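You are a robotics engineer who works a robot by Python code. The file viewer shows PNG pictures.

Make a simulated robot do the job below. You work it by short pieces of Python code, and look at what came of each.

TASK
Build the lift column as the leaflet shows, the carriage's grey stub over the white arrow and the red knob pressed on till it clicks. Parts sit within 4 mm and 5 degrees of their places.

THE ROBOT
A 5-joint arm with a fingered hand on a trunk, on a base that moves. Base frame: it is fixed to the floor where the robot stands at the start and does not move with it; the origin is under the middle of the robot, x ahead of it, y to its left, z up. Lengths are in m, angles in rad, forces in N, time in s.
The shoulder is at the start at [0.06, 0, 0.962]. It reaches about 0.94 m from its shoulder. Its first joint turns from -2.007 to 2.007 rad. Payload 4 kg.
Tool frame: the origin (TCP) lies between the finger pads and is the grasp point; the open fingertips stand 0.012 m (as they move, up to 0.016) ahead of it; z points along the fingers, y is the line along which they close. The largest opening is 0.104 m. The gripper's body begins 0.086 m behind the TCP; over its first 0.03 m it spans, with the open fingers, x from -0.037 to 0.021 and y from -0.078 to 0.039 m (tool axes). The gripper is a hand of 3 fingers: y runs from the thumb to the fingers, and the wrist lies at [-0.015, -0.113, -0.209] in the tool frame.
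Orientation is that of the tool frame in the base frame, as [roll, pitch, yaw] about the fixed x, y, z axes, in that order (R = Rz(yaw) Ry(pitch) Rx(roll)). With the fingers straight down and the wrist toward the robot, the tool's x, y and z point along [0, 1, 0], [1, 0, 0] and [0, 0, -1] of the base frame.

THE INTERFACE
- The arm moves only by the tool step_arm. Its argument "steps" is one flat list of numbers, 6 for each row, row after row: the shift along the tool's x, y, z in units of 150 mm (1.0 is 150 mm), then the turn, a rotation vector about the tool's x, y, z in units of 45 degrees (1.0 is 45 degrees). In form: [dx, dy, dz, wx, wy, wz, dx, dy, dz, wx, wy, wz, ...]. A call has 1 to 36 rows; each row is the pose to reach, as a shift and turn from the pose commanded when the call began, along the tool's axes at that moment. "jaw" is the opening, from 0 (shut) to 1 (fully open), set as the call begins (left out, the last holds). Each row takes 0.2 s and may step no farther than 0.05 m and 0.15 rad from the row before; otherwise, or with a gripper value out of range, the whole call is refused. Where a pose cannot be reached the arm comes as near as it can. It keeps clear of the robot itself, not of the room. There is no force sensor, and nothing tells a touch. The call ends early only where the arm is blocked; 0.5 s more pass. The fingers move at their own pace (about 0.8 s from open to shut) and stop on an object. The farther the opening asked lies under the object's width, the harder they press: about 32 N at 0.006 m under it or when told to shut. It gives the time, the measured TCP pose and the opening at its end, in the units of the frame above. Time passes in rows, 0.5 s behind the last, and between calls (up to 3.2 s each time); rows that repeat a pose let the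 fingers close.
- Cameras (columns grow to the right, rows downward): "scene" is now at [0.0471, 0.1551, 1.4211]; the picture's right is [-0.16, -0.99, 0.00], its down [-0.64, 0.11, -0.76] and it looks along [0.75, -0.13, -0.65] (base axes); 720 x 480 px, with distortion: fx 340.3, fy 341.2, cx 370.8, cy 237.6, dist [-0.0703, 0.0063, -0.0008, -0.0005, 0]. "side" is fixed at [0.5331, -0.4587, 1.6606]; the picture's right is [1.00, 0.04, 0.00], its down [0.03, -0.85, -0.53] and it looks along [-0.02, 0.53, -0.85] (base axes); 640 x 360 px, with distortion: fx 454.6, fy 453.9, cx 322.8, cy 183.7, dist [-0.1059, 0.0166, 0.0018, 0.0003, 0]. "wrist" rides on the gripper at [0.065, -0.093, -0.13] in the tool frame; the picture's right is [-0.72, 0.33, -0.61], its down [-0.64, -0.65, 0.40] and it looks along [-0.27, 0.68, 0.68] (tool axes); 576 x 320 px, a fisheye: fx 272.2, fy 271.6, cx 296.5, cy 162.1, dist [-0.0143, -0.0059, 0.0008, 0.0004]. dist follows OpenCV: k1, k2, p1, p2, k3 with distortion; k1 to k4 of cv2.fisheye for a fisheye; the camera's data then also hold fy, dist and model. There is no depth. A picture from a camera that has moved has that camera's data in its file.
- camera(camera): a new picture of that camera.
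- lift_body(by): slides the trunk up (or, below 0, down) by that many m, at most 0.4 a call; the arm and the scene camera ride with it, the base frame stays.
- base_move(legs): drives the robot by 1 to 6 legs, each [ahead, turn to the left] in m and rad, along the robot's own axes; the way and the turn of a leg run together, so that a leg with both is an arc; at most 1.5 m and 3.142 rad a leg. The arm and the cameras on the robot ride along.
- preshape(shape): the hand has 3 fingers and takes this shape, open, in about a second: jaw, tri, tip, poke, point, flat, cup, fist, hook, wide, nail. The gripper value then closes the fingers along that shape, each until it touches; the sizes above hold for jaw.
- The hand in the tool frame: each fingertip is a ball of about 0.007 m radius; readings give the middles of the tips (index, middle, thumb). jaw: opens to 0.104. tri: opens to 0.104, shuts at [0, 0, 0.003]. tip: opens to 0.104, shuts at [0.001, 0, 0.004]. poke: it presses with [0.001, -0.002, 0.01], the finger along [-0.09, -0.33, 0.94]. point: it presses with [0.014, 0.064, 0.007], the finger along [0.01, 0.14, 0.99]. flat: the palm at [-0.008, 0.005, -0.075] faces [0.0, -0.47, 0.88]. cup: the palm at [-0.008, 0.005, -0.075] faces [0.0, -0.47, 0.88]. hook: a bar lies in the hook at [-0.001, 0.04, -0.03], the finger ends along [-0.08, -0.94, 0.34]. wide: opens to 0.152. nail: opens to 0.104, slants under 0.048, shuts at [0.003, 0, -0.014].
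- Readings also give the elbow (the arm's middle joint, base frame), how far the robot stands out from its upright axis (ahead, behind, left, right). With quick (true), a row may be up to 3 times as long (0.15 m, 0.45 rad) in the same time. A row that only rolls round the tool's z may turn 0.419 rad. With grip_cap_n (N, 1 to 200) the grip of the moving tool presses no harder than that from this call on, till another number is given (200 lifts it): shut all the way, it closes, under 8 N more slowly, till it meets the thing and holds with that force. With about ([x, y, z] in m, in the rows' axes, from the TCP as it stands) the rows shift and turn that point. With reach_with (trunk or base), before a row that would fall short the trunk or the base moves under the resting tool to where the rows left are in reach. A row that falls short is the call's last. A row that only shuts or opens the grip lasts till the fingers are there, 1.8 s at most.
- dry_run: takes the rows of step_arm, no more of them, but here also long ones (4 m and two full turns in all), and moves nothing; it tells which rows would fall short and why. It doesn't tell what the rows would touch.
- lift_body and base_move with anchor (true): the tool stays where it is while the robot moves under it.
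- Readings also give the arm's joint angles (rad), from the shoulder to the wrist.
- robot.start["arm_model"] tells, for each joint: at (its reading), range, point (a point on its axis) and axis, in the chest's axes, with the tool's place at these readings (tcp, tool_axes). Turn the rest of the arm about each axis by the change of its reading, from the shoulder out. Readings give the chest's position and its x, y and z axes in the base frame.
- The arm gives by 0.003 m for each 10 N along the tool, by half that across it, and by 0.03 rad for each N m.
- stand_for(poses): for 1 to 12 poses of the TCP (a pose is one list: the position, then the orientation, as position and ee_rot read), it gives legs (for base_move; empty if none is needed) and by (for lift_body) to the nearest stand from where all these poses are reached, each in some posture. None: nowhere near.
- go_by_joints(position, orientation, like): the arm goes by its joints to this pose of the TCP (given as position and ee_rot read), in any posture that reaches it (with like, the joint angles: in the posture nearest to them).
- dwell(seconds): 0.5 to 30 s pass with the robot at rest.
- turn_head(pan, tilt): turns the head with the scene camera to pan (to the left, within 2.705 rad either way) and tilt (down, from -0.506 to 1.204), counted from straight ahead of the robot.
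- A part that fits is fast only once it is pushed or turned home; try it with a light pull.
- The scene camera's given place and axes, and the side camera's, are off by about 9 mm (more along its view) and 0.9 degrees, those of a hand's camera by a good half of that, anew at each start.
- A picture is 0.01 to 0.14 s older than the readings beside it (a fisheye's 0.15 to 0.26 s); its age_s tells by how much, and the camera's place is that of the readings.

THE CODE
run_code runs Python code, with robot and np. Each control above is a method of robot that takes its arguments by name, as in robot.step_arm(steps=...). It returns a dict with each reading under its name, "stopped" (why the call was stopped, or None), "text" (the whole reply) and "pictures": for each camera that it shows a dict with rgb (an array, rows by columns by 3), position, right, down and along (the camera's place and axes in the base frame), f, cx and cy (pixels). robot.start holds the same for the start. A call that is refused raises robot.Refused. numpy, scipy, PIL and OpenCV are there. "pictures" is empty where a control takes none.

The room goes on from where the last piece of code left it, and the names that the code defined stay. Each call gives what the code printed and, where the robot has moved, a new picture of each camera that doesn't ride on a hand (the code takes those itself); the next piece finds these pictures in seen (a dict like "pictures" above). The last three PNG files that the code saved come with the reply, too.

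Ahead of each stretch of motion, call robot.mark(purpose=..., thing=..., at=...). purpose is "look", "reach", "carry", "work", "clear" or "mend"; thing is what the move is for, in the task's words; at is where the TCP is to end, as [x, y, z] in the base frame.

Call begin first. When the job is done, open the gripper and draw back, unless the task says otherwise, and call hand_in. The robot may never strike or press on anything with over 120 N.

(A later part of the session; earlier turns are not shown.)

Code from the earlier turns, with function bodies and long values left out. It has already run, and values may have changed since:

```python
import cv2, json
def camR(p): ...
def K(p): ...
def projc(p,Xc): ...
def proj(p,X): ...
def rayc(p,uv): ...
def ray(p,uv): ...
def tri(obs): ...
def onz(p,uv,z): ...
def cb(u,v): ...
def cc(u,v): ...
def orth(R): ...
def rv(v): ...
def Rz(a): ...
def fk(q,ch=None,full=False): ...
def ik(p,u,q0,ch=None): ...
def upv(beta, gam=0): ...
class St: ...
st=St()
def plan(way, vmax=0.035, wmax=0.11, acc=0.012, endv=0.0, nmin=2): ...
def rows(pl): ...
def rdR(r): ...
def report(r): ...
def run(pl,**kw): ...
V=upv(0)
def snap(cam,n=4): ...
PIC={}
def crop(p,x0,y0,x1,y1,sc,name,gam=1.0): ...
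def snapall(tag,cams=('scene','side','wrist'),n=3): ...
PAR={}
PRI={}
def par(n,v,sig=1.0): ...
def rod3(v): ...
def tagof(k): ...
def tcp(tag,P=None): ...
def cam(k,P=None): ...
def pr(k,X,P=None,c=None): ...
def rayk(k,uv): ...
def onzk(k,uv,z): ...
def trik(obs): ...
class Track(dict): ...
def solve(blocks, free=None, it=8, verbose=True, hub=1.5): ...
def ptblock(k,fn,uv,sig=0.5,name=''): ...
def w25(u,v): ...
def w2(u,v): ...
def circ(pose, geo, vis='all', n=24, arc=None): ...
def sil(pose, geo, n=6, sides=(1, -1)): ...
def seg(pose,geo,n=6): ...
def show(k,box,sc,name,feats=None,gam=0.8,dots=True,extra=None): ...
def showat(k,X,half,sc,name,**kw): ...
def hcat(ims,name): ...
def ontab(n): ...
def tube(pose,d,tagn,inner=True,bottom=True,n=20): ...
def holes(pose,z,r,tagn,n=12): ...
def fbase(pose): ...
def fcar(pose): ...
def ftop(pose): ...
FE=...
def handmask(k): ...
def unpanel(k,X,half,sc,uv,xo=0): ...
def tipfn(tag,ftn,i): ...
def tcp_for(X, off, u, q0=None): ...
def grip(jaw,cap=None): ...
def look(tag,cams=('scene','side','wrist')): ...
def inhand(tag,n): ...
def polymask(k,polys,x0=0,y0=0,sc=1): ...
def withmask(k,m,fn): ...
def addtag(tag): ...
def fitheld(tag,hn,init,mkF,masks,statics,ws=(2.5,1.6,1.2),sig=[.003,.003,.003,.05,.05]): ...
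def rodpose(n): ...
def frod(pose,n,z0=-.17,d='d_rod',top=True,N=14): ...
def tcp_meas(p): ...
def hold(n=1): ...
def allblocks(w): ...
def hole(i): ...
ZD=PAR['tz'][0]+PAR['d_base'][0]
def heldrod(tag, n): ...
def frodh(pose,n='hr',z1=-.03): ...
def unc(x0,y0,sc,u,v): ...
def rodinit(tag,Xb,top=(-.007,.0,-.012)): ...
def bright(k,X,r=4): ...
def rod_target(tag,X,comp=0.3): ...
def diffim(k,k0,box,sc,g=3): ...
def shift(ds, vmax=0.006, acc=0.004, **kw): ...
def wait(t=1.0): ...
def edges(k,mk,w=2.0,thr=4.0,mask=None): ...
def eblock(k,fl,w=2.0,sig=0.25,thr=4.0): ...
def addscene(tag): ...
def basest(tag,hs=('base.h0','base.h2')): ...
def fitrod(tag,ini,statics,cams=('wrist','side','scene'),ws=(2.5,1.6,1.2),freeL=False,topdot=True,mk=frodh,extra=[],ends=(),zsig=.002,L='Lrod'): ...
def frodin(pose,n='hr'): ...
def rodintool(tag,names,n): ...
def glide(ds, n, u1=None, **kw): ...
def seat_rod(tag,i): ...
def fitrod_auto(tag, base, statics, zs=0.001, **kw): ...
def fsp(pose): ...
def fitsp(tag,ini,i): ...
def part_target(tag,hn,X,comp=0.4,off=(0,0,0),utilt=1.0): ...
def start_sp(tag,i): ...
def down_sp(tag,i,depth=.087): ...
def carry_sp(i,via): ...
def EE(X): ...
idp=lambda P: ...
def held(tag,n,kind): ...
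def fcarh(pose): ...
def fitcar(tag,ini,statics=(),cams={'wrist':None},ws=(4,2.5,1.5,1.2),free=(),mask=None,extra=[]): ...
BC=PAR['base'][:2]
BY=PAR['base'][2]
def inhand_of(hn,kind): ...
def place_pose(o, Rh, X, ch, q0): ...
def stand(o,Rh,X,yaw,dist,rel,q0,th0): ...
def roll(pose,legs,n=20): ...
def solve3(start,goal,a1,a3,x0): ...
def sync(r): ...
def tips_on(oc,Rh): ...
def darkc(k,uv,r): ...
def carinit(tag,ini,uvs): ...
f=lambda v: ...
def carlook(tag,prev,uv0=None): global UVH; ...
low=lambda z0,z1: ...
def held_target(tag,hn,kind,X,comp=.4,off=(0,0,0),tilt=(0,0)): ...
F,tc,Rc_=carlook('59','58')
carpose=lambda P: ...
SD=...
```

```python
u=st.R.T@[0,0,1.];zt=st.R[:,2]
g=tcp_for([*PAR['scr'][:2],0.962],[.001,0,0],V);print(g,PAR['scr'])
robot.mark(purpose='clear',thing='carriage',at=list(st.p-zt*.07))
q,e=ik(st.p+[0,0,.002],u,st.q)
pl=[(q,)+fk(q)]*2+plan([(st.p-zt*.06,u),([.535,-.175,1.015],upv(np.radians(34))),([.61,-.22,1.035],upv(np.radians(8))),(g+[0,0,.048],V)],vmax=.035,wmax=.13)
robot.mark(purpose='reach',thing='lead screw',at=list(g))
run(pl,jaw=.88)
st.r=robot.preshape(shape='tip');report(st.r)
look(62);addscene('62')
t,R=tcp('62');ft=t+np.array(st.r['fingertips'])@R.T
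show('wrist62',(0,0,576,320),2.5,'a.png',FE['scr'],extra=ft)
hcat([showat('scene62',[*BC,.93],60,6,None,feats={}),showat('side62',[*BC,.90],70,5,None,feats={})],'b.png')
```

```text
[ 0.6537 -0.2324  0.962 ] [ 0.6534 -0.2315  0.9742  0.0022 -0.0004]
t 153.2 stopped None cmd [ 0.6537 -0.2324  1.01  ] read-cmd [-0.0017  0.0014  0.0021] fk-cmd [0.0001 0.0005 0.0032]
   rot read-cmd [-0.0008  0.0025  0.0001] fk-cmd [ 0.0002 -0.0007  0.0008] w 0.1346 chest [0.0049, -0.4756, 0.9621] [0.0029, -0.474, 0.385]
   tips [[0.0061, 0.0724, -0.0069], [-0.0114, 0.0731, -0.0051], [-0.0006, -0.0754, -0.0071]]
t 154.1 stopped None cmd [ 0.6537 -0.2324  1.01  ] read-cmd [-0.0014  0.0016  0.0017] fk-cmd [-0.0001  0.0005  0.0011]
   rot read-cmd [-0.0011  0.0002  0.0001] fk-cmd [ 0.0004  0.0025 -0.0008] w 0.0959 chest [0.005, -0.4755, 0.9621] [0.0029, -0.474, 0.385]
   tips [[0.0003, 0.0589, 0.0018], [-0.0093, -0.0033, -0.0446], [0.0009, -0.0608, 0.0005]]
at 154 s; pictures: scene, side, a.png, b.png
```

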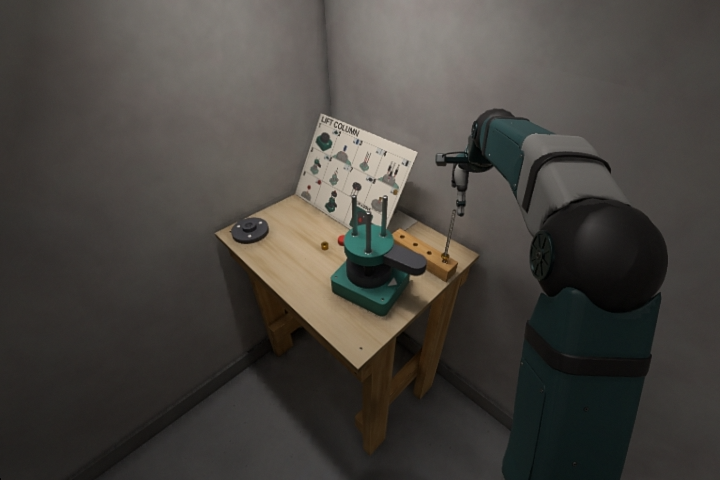

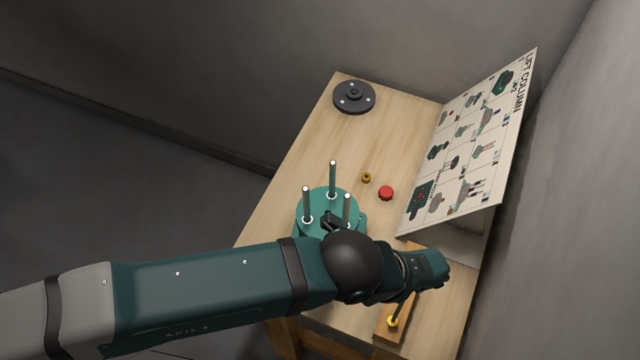

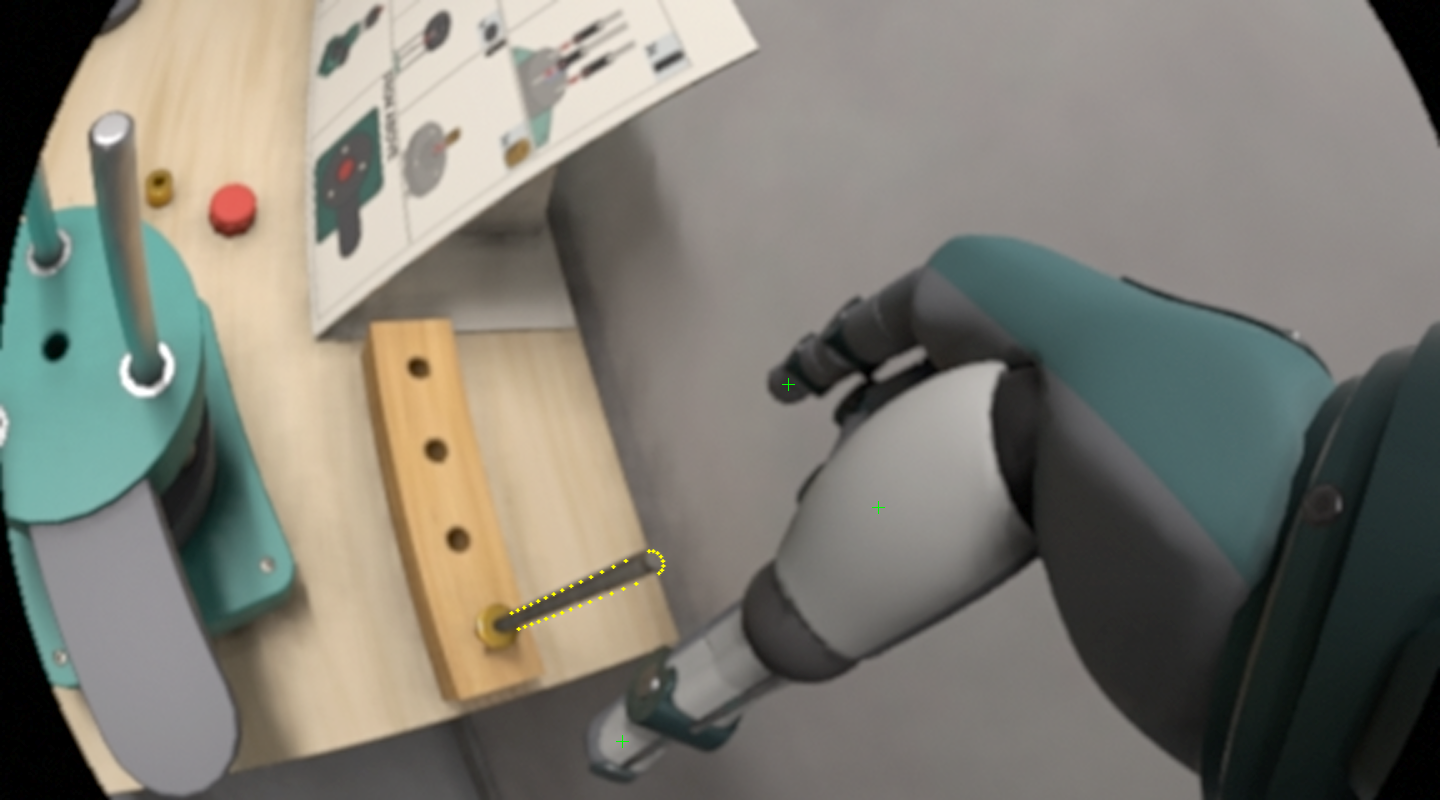

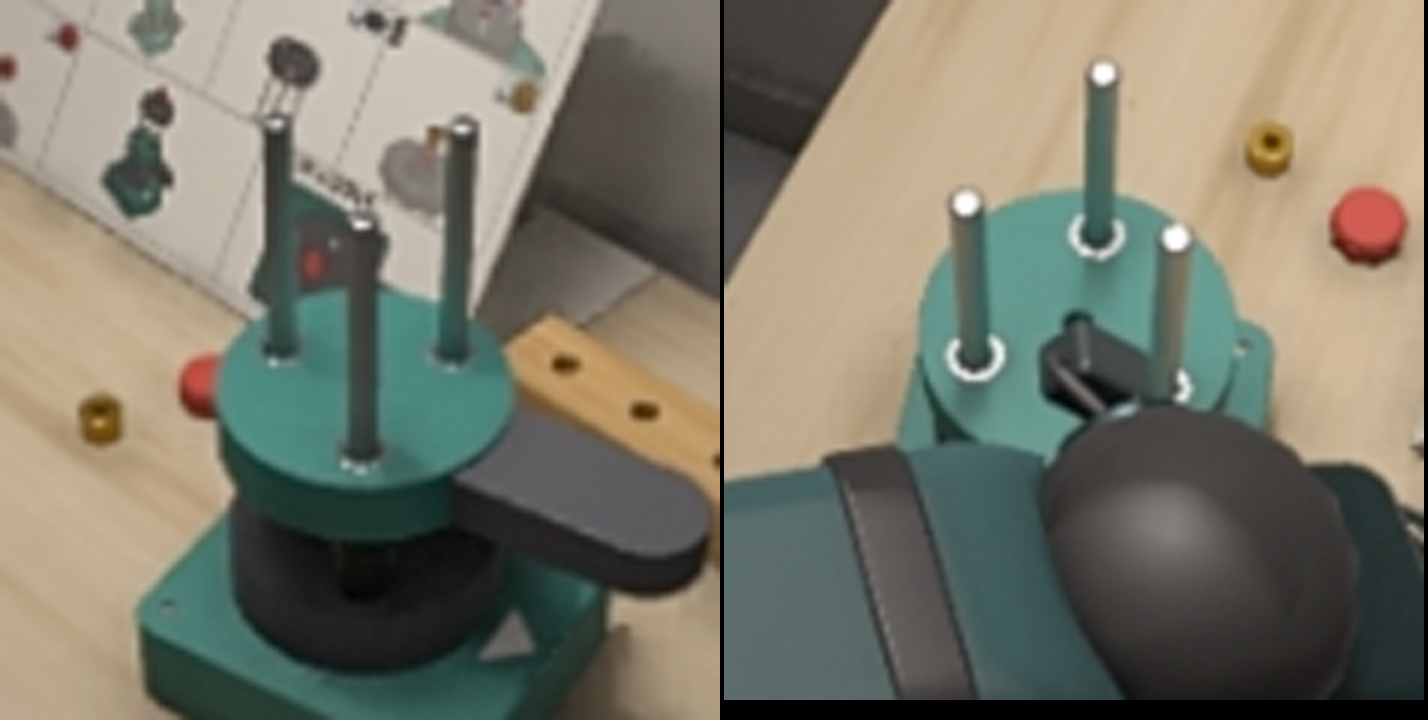

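```python
import inspect
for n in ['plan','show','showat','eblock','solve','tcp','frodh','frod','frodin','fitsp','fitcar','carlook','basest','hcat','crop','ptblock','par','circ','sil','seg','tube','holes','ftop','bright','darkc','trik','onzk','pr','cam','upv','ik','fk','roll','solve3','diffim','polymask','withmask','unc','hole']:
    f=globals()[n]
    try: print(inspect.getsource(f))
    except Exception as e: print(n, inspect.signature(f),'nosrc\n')
look(63);addscene('63')
from PIL import Image
for c in('scene','side','wrist'):
    a=PIC[c+'63']
    print(c,a.keys())
```

```text
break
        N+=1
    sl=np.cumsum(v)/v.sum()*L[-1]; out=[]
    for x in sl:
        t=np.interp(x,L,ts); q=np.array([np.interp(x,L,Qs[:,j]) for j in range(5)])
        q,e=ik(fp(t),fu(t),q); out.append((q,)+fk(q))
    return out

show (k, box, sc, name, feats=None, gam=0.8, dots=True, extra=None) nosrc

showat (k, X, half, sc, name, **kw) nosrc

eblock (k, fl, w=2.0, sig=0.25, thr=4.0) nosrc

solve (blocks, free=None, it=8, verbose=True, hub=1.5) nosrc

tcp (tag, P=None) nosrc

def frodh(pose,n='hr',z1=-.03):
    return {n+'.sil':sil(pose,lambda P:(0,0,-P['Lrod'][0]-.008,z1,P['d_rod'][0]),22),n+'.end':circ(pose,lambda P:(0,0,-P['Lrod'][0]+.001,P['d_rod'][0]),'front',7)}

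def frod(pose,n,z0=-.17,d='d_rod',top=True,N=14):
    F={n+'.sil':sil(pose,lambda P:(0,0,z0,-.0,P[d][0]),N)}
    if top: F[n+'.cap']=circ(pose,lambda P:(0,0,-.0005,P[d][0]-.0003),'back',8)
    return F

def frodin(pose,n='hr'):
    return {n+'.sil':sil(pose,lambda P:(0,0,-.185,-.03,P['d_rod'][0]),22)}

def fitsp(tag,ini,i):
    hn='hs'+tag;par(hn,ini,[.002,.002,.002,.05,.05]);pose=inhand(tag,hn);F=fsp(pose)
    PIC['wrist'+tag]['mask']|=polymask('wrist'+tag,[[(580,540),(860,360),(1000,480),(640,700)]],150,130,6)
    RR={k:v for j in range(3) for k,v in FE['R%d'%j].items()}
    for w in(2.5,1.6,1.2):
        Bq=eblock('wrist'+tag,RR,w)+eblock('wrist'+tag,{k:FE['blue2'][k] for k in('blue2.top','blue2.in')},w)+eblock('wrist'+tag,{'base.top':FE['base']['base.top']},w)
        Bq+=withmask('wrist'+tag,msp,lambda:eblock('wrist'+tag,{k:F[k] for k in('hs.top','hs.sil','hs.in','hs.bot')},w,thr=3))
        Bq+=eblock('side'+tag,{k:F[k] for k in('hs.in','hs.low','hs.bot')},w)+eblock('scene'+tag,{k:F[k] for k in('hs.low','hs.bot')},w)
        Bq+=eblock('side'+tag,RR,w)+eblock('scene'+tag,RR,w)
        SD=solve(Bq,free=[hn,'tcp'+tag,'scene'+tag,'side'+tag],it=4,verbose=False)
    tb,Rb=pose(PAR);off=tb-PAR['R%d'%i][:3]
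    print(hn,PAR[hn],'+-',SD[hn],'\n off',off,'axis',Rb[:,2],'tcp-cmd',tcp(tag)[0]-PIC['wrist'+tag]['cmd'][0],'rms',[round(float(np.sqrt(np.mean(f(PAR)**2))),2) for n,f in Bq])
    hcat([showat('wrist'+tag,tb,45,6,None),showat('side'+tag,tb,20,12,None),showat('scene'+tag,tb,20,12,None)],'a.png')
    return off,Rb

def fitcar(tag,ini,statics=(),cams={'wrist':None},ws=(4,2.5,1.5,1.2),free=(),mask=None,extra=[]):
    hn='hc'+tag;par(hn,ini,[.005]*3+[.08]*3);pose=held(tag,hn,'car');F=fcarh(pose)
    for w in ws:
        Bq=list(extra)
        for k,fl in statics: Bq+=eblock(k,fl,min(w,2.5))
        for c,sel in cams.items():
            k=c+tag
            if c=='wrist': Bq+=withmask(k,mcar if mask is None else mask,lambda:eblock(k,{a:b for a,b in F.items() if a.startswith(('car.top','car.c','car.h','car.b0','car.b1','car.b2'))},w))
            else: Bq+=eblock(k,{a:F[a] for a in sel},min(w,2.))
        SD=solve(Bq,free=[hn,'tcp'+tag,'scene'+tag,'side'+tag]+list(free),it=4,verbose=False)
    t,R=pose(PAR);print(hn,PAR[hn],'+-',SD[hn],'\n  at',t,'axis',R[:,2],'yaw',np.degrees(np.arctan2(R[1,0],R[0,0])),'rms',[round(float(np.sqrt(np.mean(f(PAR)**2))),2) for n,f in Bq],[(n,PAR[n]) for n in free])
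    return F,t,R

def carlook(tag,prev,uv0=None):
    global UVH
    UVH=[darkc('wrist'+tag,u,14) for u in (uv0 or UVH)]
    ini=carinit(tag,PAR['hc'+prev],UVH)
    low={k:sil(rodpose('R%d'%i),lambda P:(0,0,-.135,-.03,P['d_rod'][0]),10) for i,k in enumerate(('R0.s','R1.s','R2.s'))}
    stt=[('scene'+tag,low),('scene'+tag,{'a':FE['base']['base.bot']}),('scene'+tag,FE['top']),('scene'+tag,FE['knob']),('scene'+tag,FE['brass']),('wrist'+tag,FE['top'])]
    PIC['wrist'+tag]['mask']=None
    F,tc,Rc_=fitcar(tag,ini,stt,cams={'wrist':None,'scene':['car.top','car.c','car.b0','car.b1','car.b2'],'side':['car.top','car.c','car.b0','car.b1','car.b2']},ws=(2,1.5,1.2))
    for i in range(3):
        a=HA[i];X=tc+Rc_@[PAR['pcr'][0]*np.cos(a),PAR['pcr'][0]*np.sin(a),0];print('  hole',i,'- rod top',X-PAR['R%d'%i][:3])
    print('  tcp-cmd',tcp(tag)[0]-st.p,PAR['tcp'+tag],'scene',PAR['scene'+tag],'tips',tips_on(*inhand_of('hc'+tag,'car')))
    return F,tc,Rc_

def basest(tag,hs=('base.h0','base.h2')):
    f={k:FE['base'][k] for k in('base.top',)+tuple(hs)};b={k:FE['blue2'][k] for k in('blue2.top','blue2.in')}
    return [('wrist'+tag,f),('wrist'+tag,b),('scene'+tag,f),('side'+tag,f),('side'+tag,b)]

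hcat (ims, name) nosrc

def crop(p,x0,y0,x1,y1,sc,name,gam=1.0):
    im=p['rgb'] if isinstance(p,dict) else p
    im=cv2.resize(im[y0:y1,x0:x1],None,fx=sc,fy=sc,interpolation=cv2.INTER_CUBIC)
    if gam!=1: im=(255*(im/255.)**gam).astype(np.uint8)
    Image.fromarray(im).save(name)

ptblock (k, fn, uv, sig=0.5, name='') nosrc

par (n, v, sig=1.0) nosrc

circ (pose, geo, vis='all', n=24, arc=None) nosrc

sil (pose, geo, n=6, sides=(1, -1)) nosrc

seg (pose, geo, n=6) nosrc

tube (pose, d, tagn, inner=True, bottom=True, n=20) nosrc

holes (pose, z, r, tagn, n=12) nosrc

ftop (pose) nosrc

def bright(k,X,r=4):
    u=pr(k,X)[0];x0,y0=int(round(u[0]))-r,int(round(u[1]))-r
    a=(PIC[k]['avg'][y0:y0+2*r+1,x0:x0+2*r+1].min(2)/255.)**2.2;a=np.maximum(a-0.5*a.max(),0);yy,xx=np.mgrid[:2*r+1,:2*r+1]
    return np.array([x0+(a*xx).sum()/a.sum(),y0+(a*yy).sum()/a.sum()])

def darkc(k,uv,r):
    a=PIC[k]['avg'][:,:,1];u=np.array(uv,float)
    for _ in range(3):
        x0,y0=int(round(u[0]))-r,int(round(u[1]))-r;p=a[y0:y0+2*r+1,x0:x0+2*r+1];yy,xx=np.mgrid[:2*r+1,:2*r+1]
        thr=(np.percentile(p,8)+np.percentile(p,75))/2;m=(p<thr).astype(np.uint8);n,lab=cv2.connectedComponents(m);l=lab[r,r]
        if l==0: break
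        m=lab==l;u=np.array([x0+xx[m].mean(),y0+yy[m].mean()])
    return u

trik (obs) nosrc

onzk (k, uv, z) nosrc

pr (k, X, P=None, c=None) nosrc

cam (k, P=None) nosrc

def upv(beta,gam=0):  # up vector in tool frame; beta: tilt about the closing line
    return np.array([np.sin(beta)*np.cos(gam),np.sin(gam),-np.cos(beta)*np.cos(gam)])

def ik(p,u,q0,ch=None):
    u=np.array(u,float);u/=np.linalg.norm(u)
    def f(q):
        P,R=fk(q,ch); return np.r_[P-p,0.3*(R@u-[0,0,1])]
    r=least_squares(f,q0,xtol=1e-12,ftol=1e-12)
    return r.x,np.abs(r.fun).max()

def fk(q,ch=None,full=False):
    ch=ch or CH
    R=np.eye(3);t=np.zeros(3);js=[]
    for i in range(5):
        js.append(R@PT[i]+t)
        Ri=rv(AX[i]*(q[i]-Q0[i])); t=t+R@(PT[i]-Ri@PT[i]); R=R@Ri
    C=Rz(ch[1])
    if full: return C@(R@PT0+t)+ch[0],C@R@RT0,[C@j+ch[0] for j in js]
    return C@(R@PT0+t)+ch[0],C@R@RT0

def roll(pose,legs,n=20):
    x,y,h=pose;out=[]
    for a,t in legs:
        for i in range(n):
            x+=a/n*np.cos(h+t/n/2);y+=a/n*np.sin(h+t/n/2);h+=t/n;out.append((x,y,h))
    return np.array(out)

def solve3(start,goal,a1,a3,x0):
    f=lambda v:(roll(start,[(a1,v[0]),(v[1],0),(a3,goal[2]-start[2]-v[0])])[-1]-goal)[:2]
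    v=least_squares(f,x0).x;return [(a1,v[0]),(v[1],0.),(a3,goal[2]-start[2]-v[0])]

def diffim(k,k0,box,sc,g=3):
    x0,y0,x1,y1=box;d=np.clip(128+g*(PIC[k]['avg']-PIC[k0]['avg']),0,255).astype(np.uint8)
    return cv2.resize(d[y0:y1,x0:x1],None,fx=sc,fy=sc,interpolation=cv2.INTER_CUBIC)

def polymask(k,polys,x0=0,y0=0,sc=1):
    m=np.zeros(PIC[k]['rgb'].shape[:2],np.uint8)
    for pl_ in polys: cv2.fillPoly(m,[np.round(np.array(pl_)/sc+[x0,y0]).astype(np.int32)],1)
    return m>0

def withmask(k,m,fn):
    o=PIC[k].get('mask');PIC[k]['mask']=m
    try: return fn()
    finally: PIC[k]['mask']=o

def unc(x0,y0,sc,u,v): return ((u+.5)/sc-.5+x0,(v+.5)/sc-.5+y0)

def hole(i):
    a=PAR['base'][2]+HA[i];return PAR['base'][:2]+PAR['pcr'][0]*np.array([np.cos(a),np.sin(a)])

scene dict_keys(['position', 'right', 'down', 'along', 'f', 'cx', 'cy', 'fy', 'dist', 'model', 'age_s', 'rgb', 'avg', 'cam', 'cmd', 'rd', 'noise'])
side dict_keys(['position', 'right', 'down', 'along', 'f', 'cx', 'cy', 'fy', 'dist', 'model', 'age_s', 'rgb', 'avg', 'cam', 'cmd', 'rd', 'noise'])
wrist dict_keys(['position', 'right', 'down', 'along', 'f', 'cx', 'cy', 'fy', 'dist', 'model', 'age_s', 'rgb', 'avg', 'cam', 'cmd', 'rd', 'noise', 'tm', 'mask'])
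at 154 s; pictures: none, as the robot has not moved
```

```python
def save(k,name,sc=2,gam=.8):
    im=(255*(PIC[k]['avg']/255.)**gam).astype(np.uint8);Image.fromarray(cv2.resize(im,None,fx=sc,fy=sc,interpolation=cv2.INTER_CUBIC)).save(name)
save('scene63','a.png');save('side63','b.png');save('wrist63','c.png')
print(list(FE['scr'].keys()),list(FE['top'].keys()),list(FE['car2'].keys()),list(FE['blue2'].keys()),list(FE['brass'].keys()),list(FE['knob'].keys()),list(FE['leaf'].keys()),list(FE['base'].keys()),list(FE['R0'].keys()))
print(PAR['scene59'],PAR['scene63'],PRI['scene63'],PAR['tcp63'],PRI['tcp63'])
import os;print(sorted(os.listdir('.'))[:80])
```

```text
['scr.sil', 'scr.cap'] ['tp.top', 'tp.bot', 'tp.topf', 'tp.boss', 'tp.rec', 'tp.h0', 'tp.h1', 'tp.h2'] ['car.top', 'car.bot', 'car.c', 'car.h0', 'car.h1', 'car.h2', 'car.s1', 'car.s-1', 'car.end', 'car.b0', 'car.b1', 'car.b2'] ['blue2.top', 'blue2.sil', 'blue2.in', 'blue2.bot'] ['brass.top', 'brass.sil', 'brass.in', 'brass.bot'] ['knob.top', 'knob.sil'] ['leaf.b'] ['base.top', 'base.bot', 'base.h0', 'base.h1', 'base.h2'] ['R0.sil']
[-0.0001  0.001  -0.0005 -0.001  -0.0013  0.0003] [0. 0. 0. 0. 0. 0.] (array([0., 0., 0., 0., 0., 0.]), array([0.0005, 0.0005, 0.0005, 0.0006, 0.0006, 0.0006])) [0. 0. 0. 0. 0. 0.] (array([0., 0., 0., 0., 0., 0.]), array([0.0007, 0.0007, 0.0007, 0.002 , 0.002 , 0.002 ]))
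['.link', '.mark', '.new', '.shown', 'a.png', 'b.png', 'c.png', 'now.json', 'pics', 'printed.txt']
at 154 s; pictures: a.png, b.png, c.png
```

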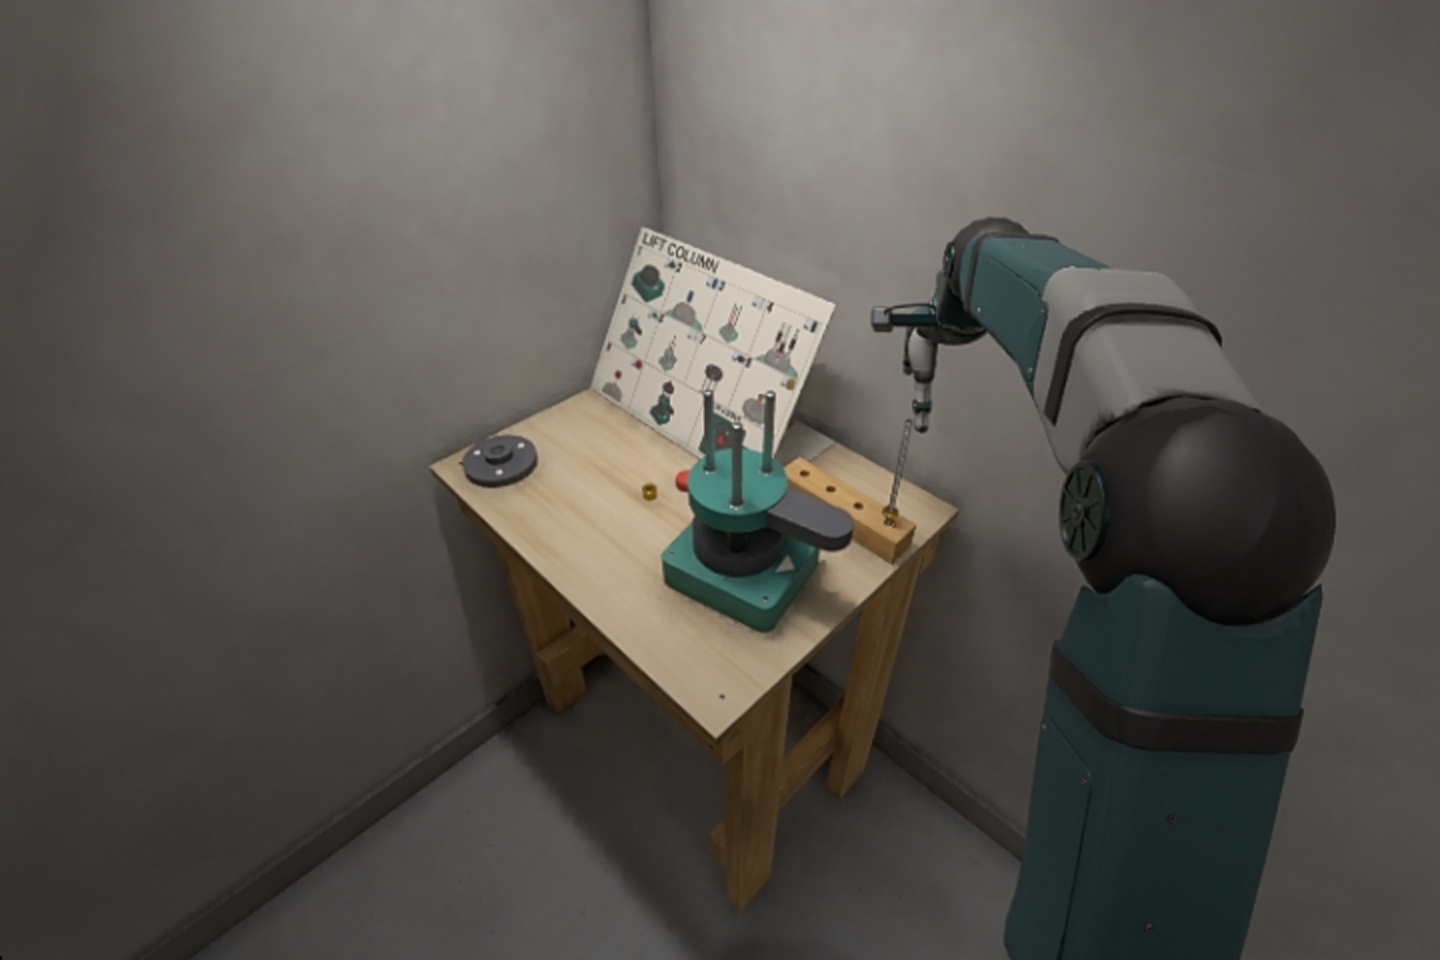

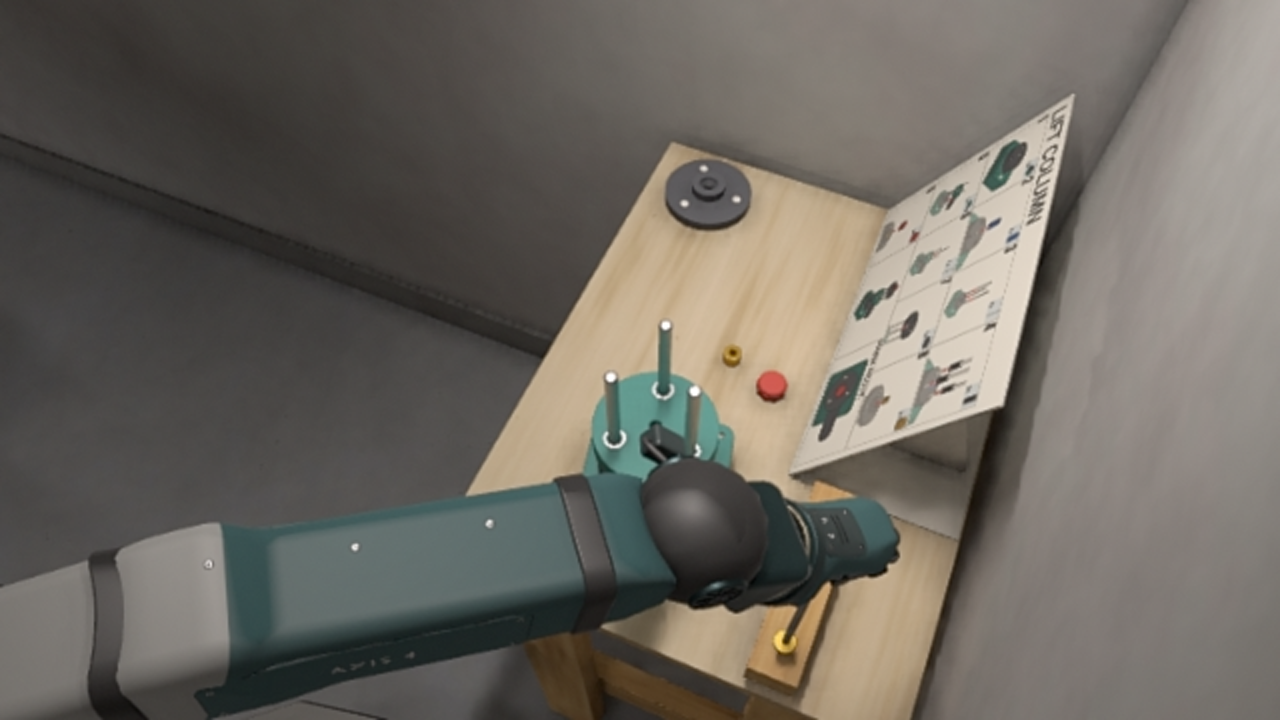

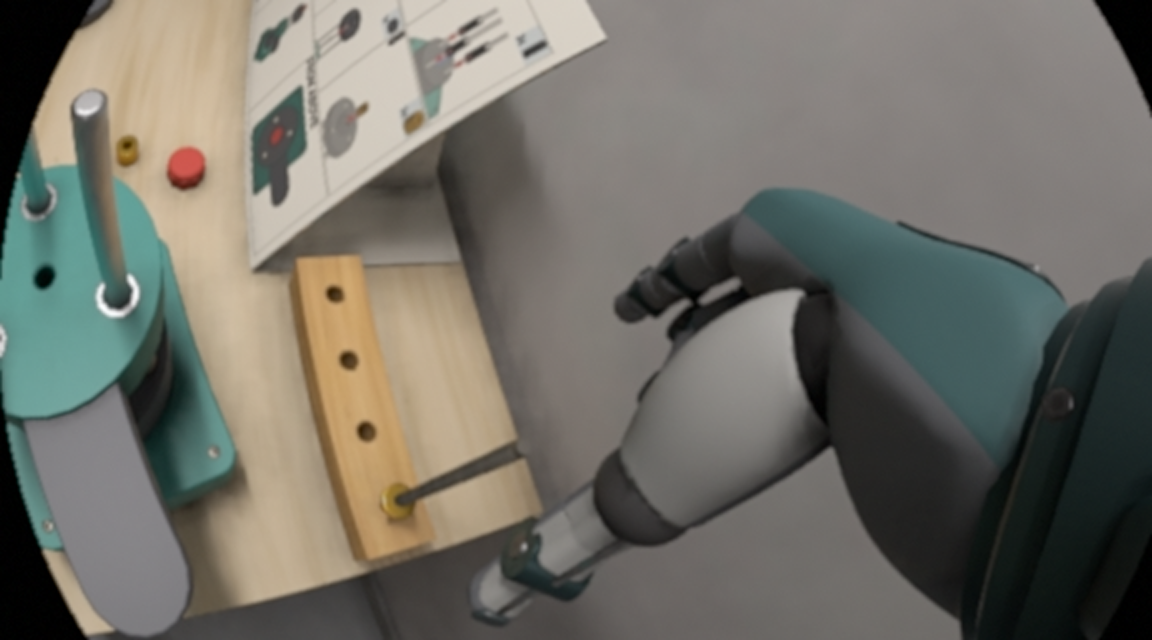

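```python
tag='63'
PRI['scene'+tag][1][:]=.002;PAR['scene'+tag][:]=PAR['scene59']
RR={k:v for j in range(3) for k,v in FE['R%d'%j].items()}
cs={k:FE['car2'][k] for k in('car.top','car.c','car.s1','car.s-1','car.end')}
for w in (2.5,1.6,1.2):
    Bq=eblock('scene'+tag,RR,w)+eblock('scene'+tag,cs,w)+eblock('scene'+tag,FE['top'],w)+eblock('scene'+tag,FE['brass'],w)+eblock('scene'+tag,FE['scr'],w,thr=3)
    Bq+=eblock('side'+tag,FE['top'],w)+eblock('side'+tag,FE['brass'],w)+eblock('side'+tag,FE['knob'],w)
    Bq+=eblock('wrist'+tag,FE['scr'],w,thr=3)+eblock('wrist'+tag,FE['R1'],w)+eblock('wrist'+tag,cs,w)+eblock('wrist'+tag,FE['brass'],w)+eblock('wrist'+tag,FE['knob'],w)
    SD=solve(Bq,free=['tcp'+tag,'scene'+tag,'side'+tag,'scr'],it=4,verbose=False)
print(PAR['scr'],SD['scr'],PAR['tcp'+tag],PAR['scene'+tag],[round(float(np.sqrt(np.mean(f(PAR)**2))),2) for n,f in Bq])
t,R=tcp(tag);print('tcp-cmd',t-st.p,'screw top in tool',R.T@(PAR['scr'][:3]-t));print(st.R,R)
X=PAR['scr'][:3]-[0,0,.08]
hcat([showat('wrist'+tag,X,55,6,None),showat('scene'+tag,X,40,8,None)],'a.png')
hcat([showat('wrist'+tag,X-[0,0,.08],20,14,None,dots=False),showat('scene'+tag,X-[0,0,.08],14,20,None,dots=False),showat('side'+tag,X-[0,0,.08],14,20,None,dots=False)],'b.png')
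```

```text
[ 0.6529 -0.2307  0.9759 -0.001  -0.0041] [0.0011 0.0003 0.001  0.0026 0.0114] [ 0.0002 -0.0002  0.0018 -0.0024 -0.0033  0.007 ] [ 0.0022  0.0006  0.0001 -0.0021 -0.0007  0.0027] [1.33, 0.99, 0.68, 0.59, 1.13, 0.64, 0.63, 1.54, 0.42, 1.47, 2.27, 0.71, 1.56]
tcp-cmd [-0.0005  0.0009  0.0034] screw top in tool [0.001  0.     0.0375]
[[-0.326   0.9454  0.    ]
 [ 0.9454  0.326  -0.    ]
 [-0.     -0.     -1.    ]] [[-0.3321  0.9433  0.0021]
 [ 0.9433  0.3321 -0.0024]
 [-0.003   0.0012 -1.    ]]
at 154 s; pictures: a.png, b.png
```

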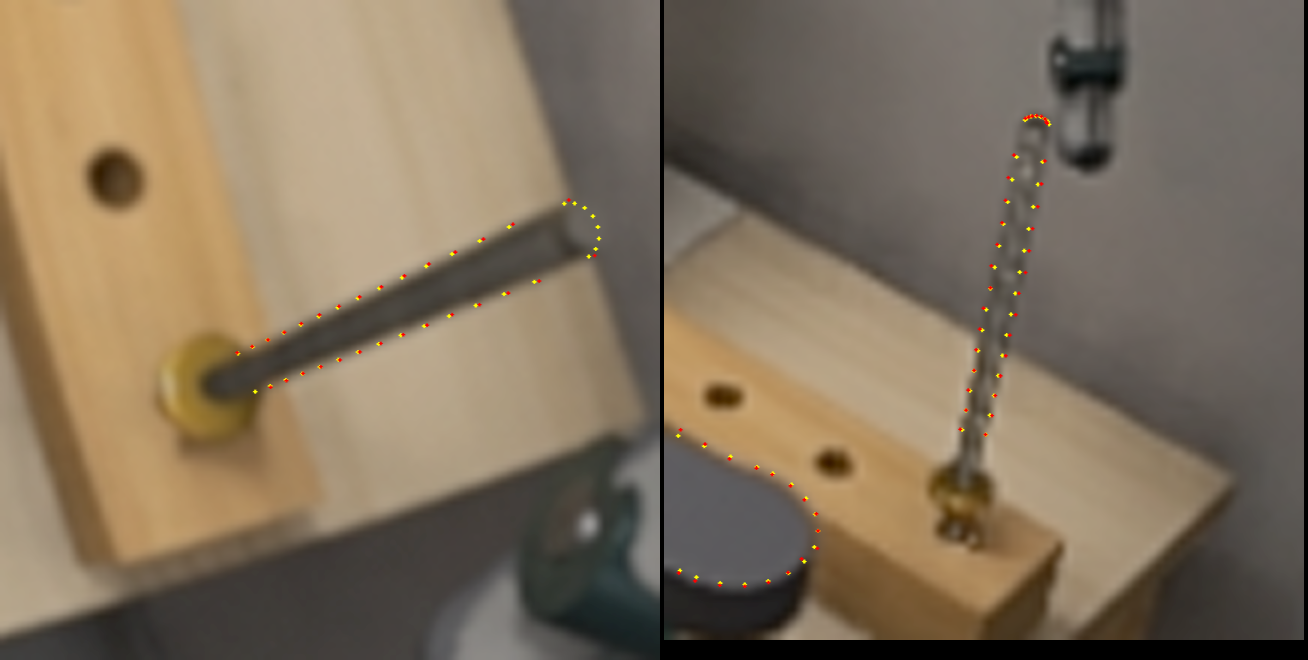

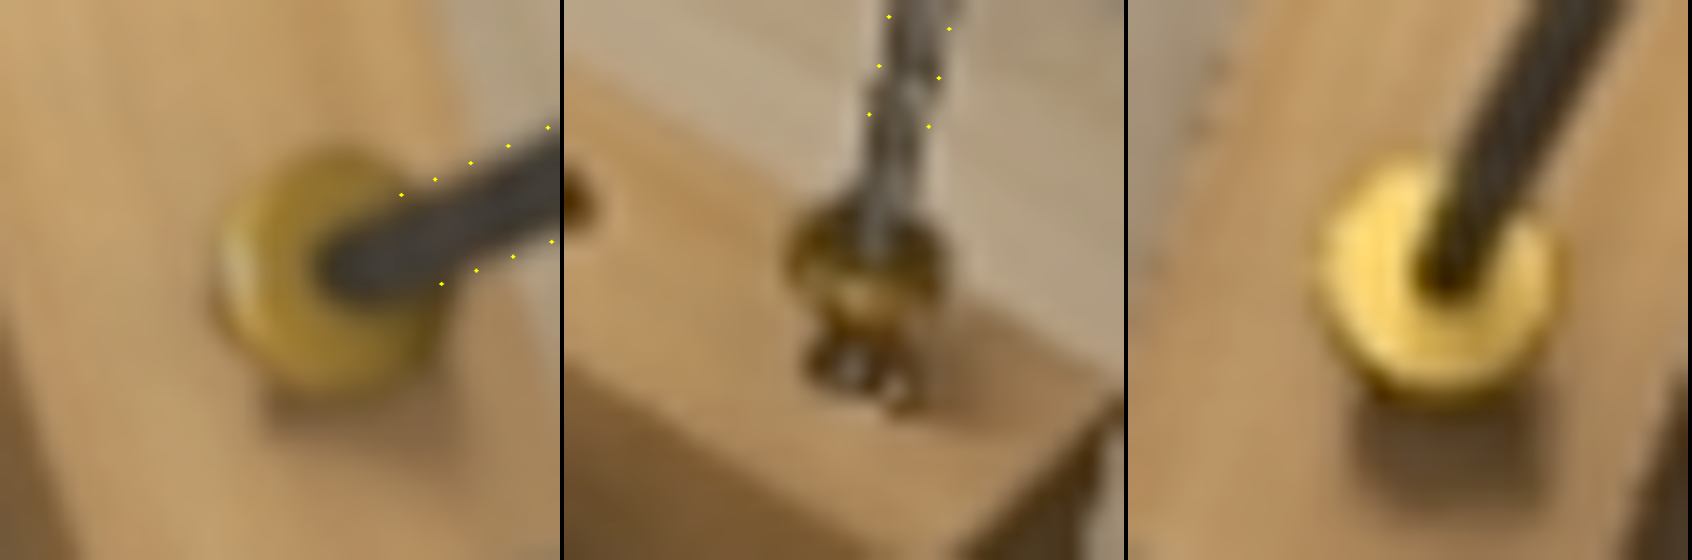

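```python
robot.mark(purpose='reach',thing='lead screw',at=[0.6535,-0.2320,0.962])
glide([np.array([0.6535,-0.2320,0.962])-st.p],6,jaw=.25)
wait(.5);look(64);addscene('64');tag='64'
PRI['scene'+tag][1][:]=.002;PAR['scene'+tag][:]=PAR['scene63']
for w in (2.5,1.6,1.2):
    Bq=eblock('scene'+tag,RR,w)+eblock('scene'+tag,cs,w)+eblock('scene'+tag,FE['top'],w)+eblock('scene'+tag,FE['brass'],w)
    Bq+=eblock('wrist'+tag,{'a':FE['scr']['scr.sil']},w,thr=3)+eblock('wrist'+tag,FE['brass'],w)+eblock('wrist'+tag,FE['knob'],w)
    SD=solve(Bq,free=['tcp'+tag,'scene'+tag],it=4,verbose=False)
print(PAR['tcp'+tag],PAR['scene'+tag],[round(float(np.sqrt(np.mean(f(PAR)**2))),2) for n,f in Bq])
t,R=tcp(tag);print('tcp-cmd',t-st.p,'screw top in tool',R.T@(PAR['scr'][:3]-t),'tips in tool',[rdR(st.r).T@(np.array(x)-st.r['position']) for x in st.r['fingertips']])
X=PAR['scr'][:3]-[0,0,.02]
hcat([showat('wrist'+tag,X,60,6,None),showat('scene'+tag,X,30,10,None)],'a.png')
```

```text
t 155.9 stopped None cmd [ 0.6535 -0.232   0.962 ] read-cmd [-0.0015  0.0014  0.0011] fk-cmd [-0.0009  0.0004  0.0017]
   rot read-cmd [ 0.0001  0.0028 -0.0006] fk-cmd [ 0.0004  0.0025 -0.0006] w 0.028 chest [0.0049, -0.4756, 0.9621] [0.0029, -0.474, 0.385]
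   tips [[0.0009, 0.0168, 0.0036], [-0.0091, -0.0041, -0.0478], [0.0012, -0.0215, 0.0028]]
[-0.0004 -0.0004  0.      0.0015 -0.0006  0.0025] [ 0.0014  0.0009  0.001  -0.0025 -0.0005  0.002 ] [1.28, 0.99, 0.68, 0.56, 0.42, 0.76, 1.77]
tcp-cmd [-0.0017  0.0002  0.0014] screw top in tool [ 0.0008  0.0014 -0.0124] tips in tool [array([ 0.4486, -0.5342,  0.9607]), array([ 0.4286, -0.5502,  1.0108]), array([ 0.4103, -0.5475,  0.9609])]
at 156 s; pictures: scene, side, a.png
```

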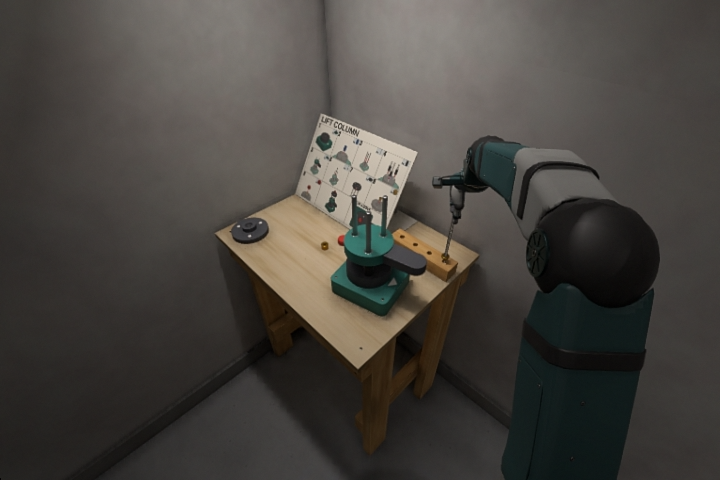

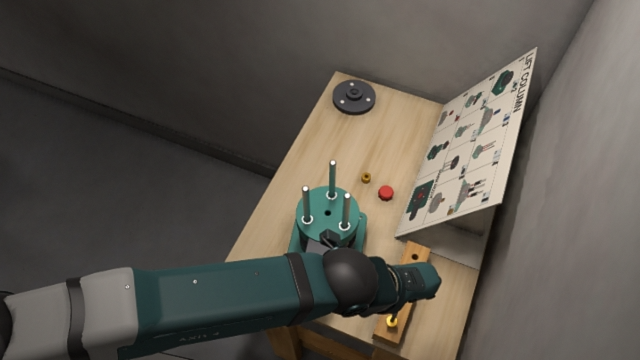

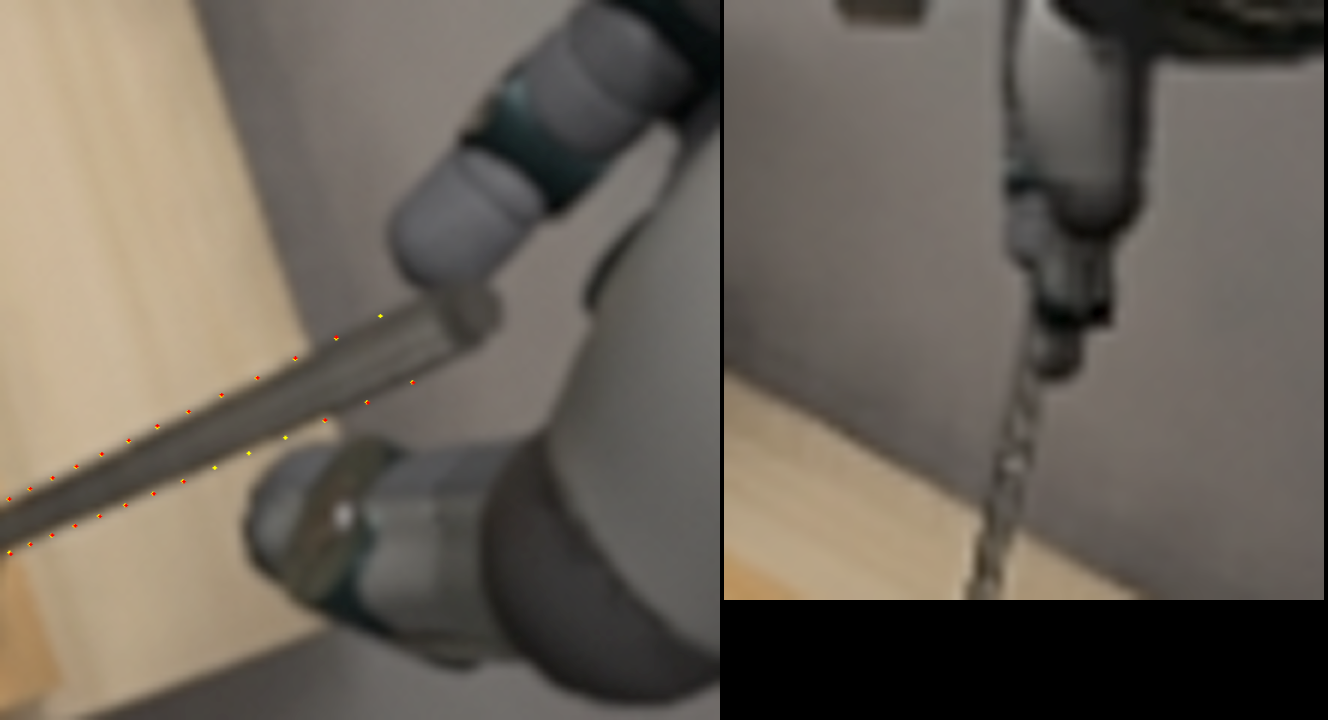

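```python
robot.mark(purpose='reach',thing='lead screw',at=[float(x) for x in st.p])
grip(0,10)
look(65);addscene('65')
X=PAR['scr'][:3]-[0,0,.02]
hcat([showat('wrist65',X,60,6,None,feats=FE['scr']),showat('scene65',X,30,10,None,feats=FE['scr'])],'a.png')
```

```text
t 158.2 stopped None cmd [ 0.6535 -0.232   0.962 ] read-cmd [-0.0014  0.0014  0.0007] fk-cmd [-0.0005  0.0006  0.002 ]
   rot read-cmd [ 0.0001  0.0028 -0.0006] fk-cmd [ 0.0011  0.0006 -0.0006] w 0.0045 chest [0.0051, -0.4755, 0.9621] [0.0029, -0.474, 0.385]
   tips [[0.0014, 0.0096, 0.0041], [-0.0086, -0.0034, -0.0523], [-0.0007, -0.0093, 0.0031]]
at 158 s; pictures: scene, side, a.png
```

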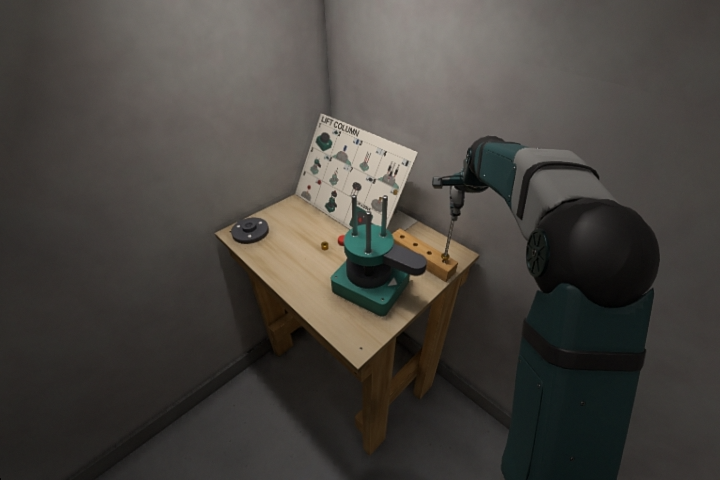

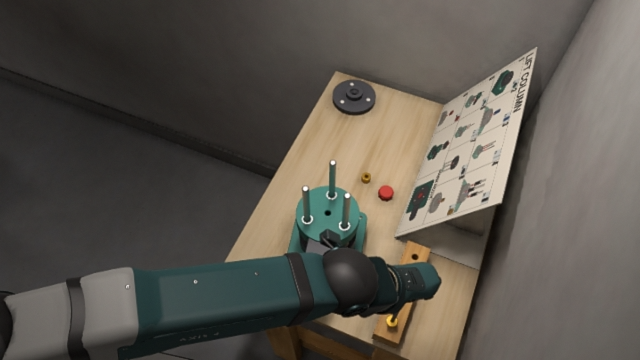

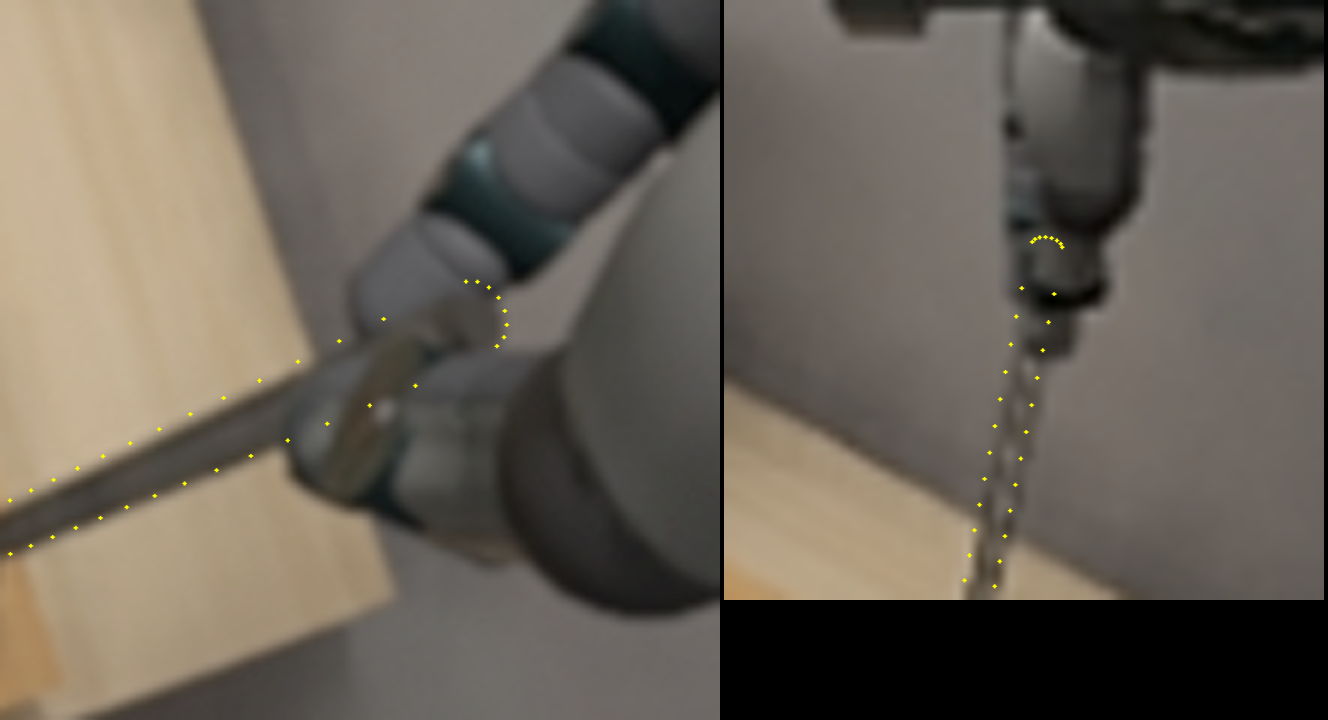

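```python
robot.mark(purpose='carry',thing='lead screw',at=[0.525,-0.061,1.067])
glide([[0,0,.022]],5)
look(66);addscene('66')
X=PAR['scr'][:3]-[0,0,.06]
hcat([showat('wrist66',X,70,5,None,feats=FE['scr']),showat('scene66',X,45,8,None,feats=FE['scr'])],'a.png')
```

```text
t 159.5 stopped None cmd [ 0.6535 -0.232   0.984 ] read-cmd [-0.0018  0.0013  0.0021] fk-cmd [-0.0012  0.0003  0.0002]
   rot read-cmd [ 0.0011 -0.0002  0.0004] fk-cmd [ 0.0004  0.0025 -0.0006] w 0.0034 chest [0.005, -0.4756, 0.9621] [0.0029, -0.474, 0.385]
   tips [[0.0014, 0.0096, 0.0041], [-0.0087, -0.0016, -0.058], [0.0005, -0.0091, 0.0033]]
at 160 s; pictures: scene, side, a.png
```

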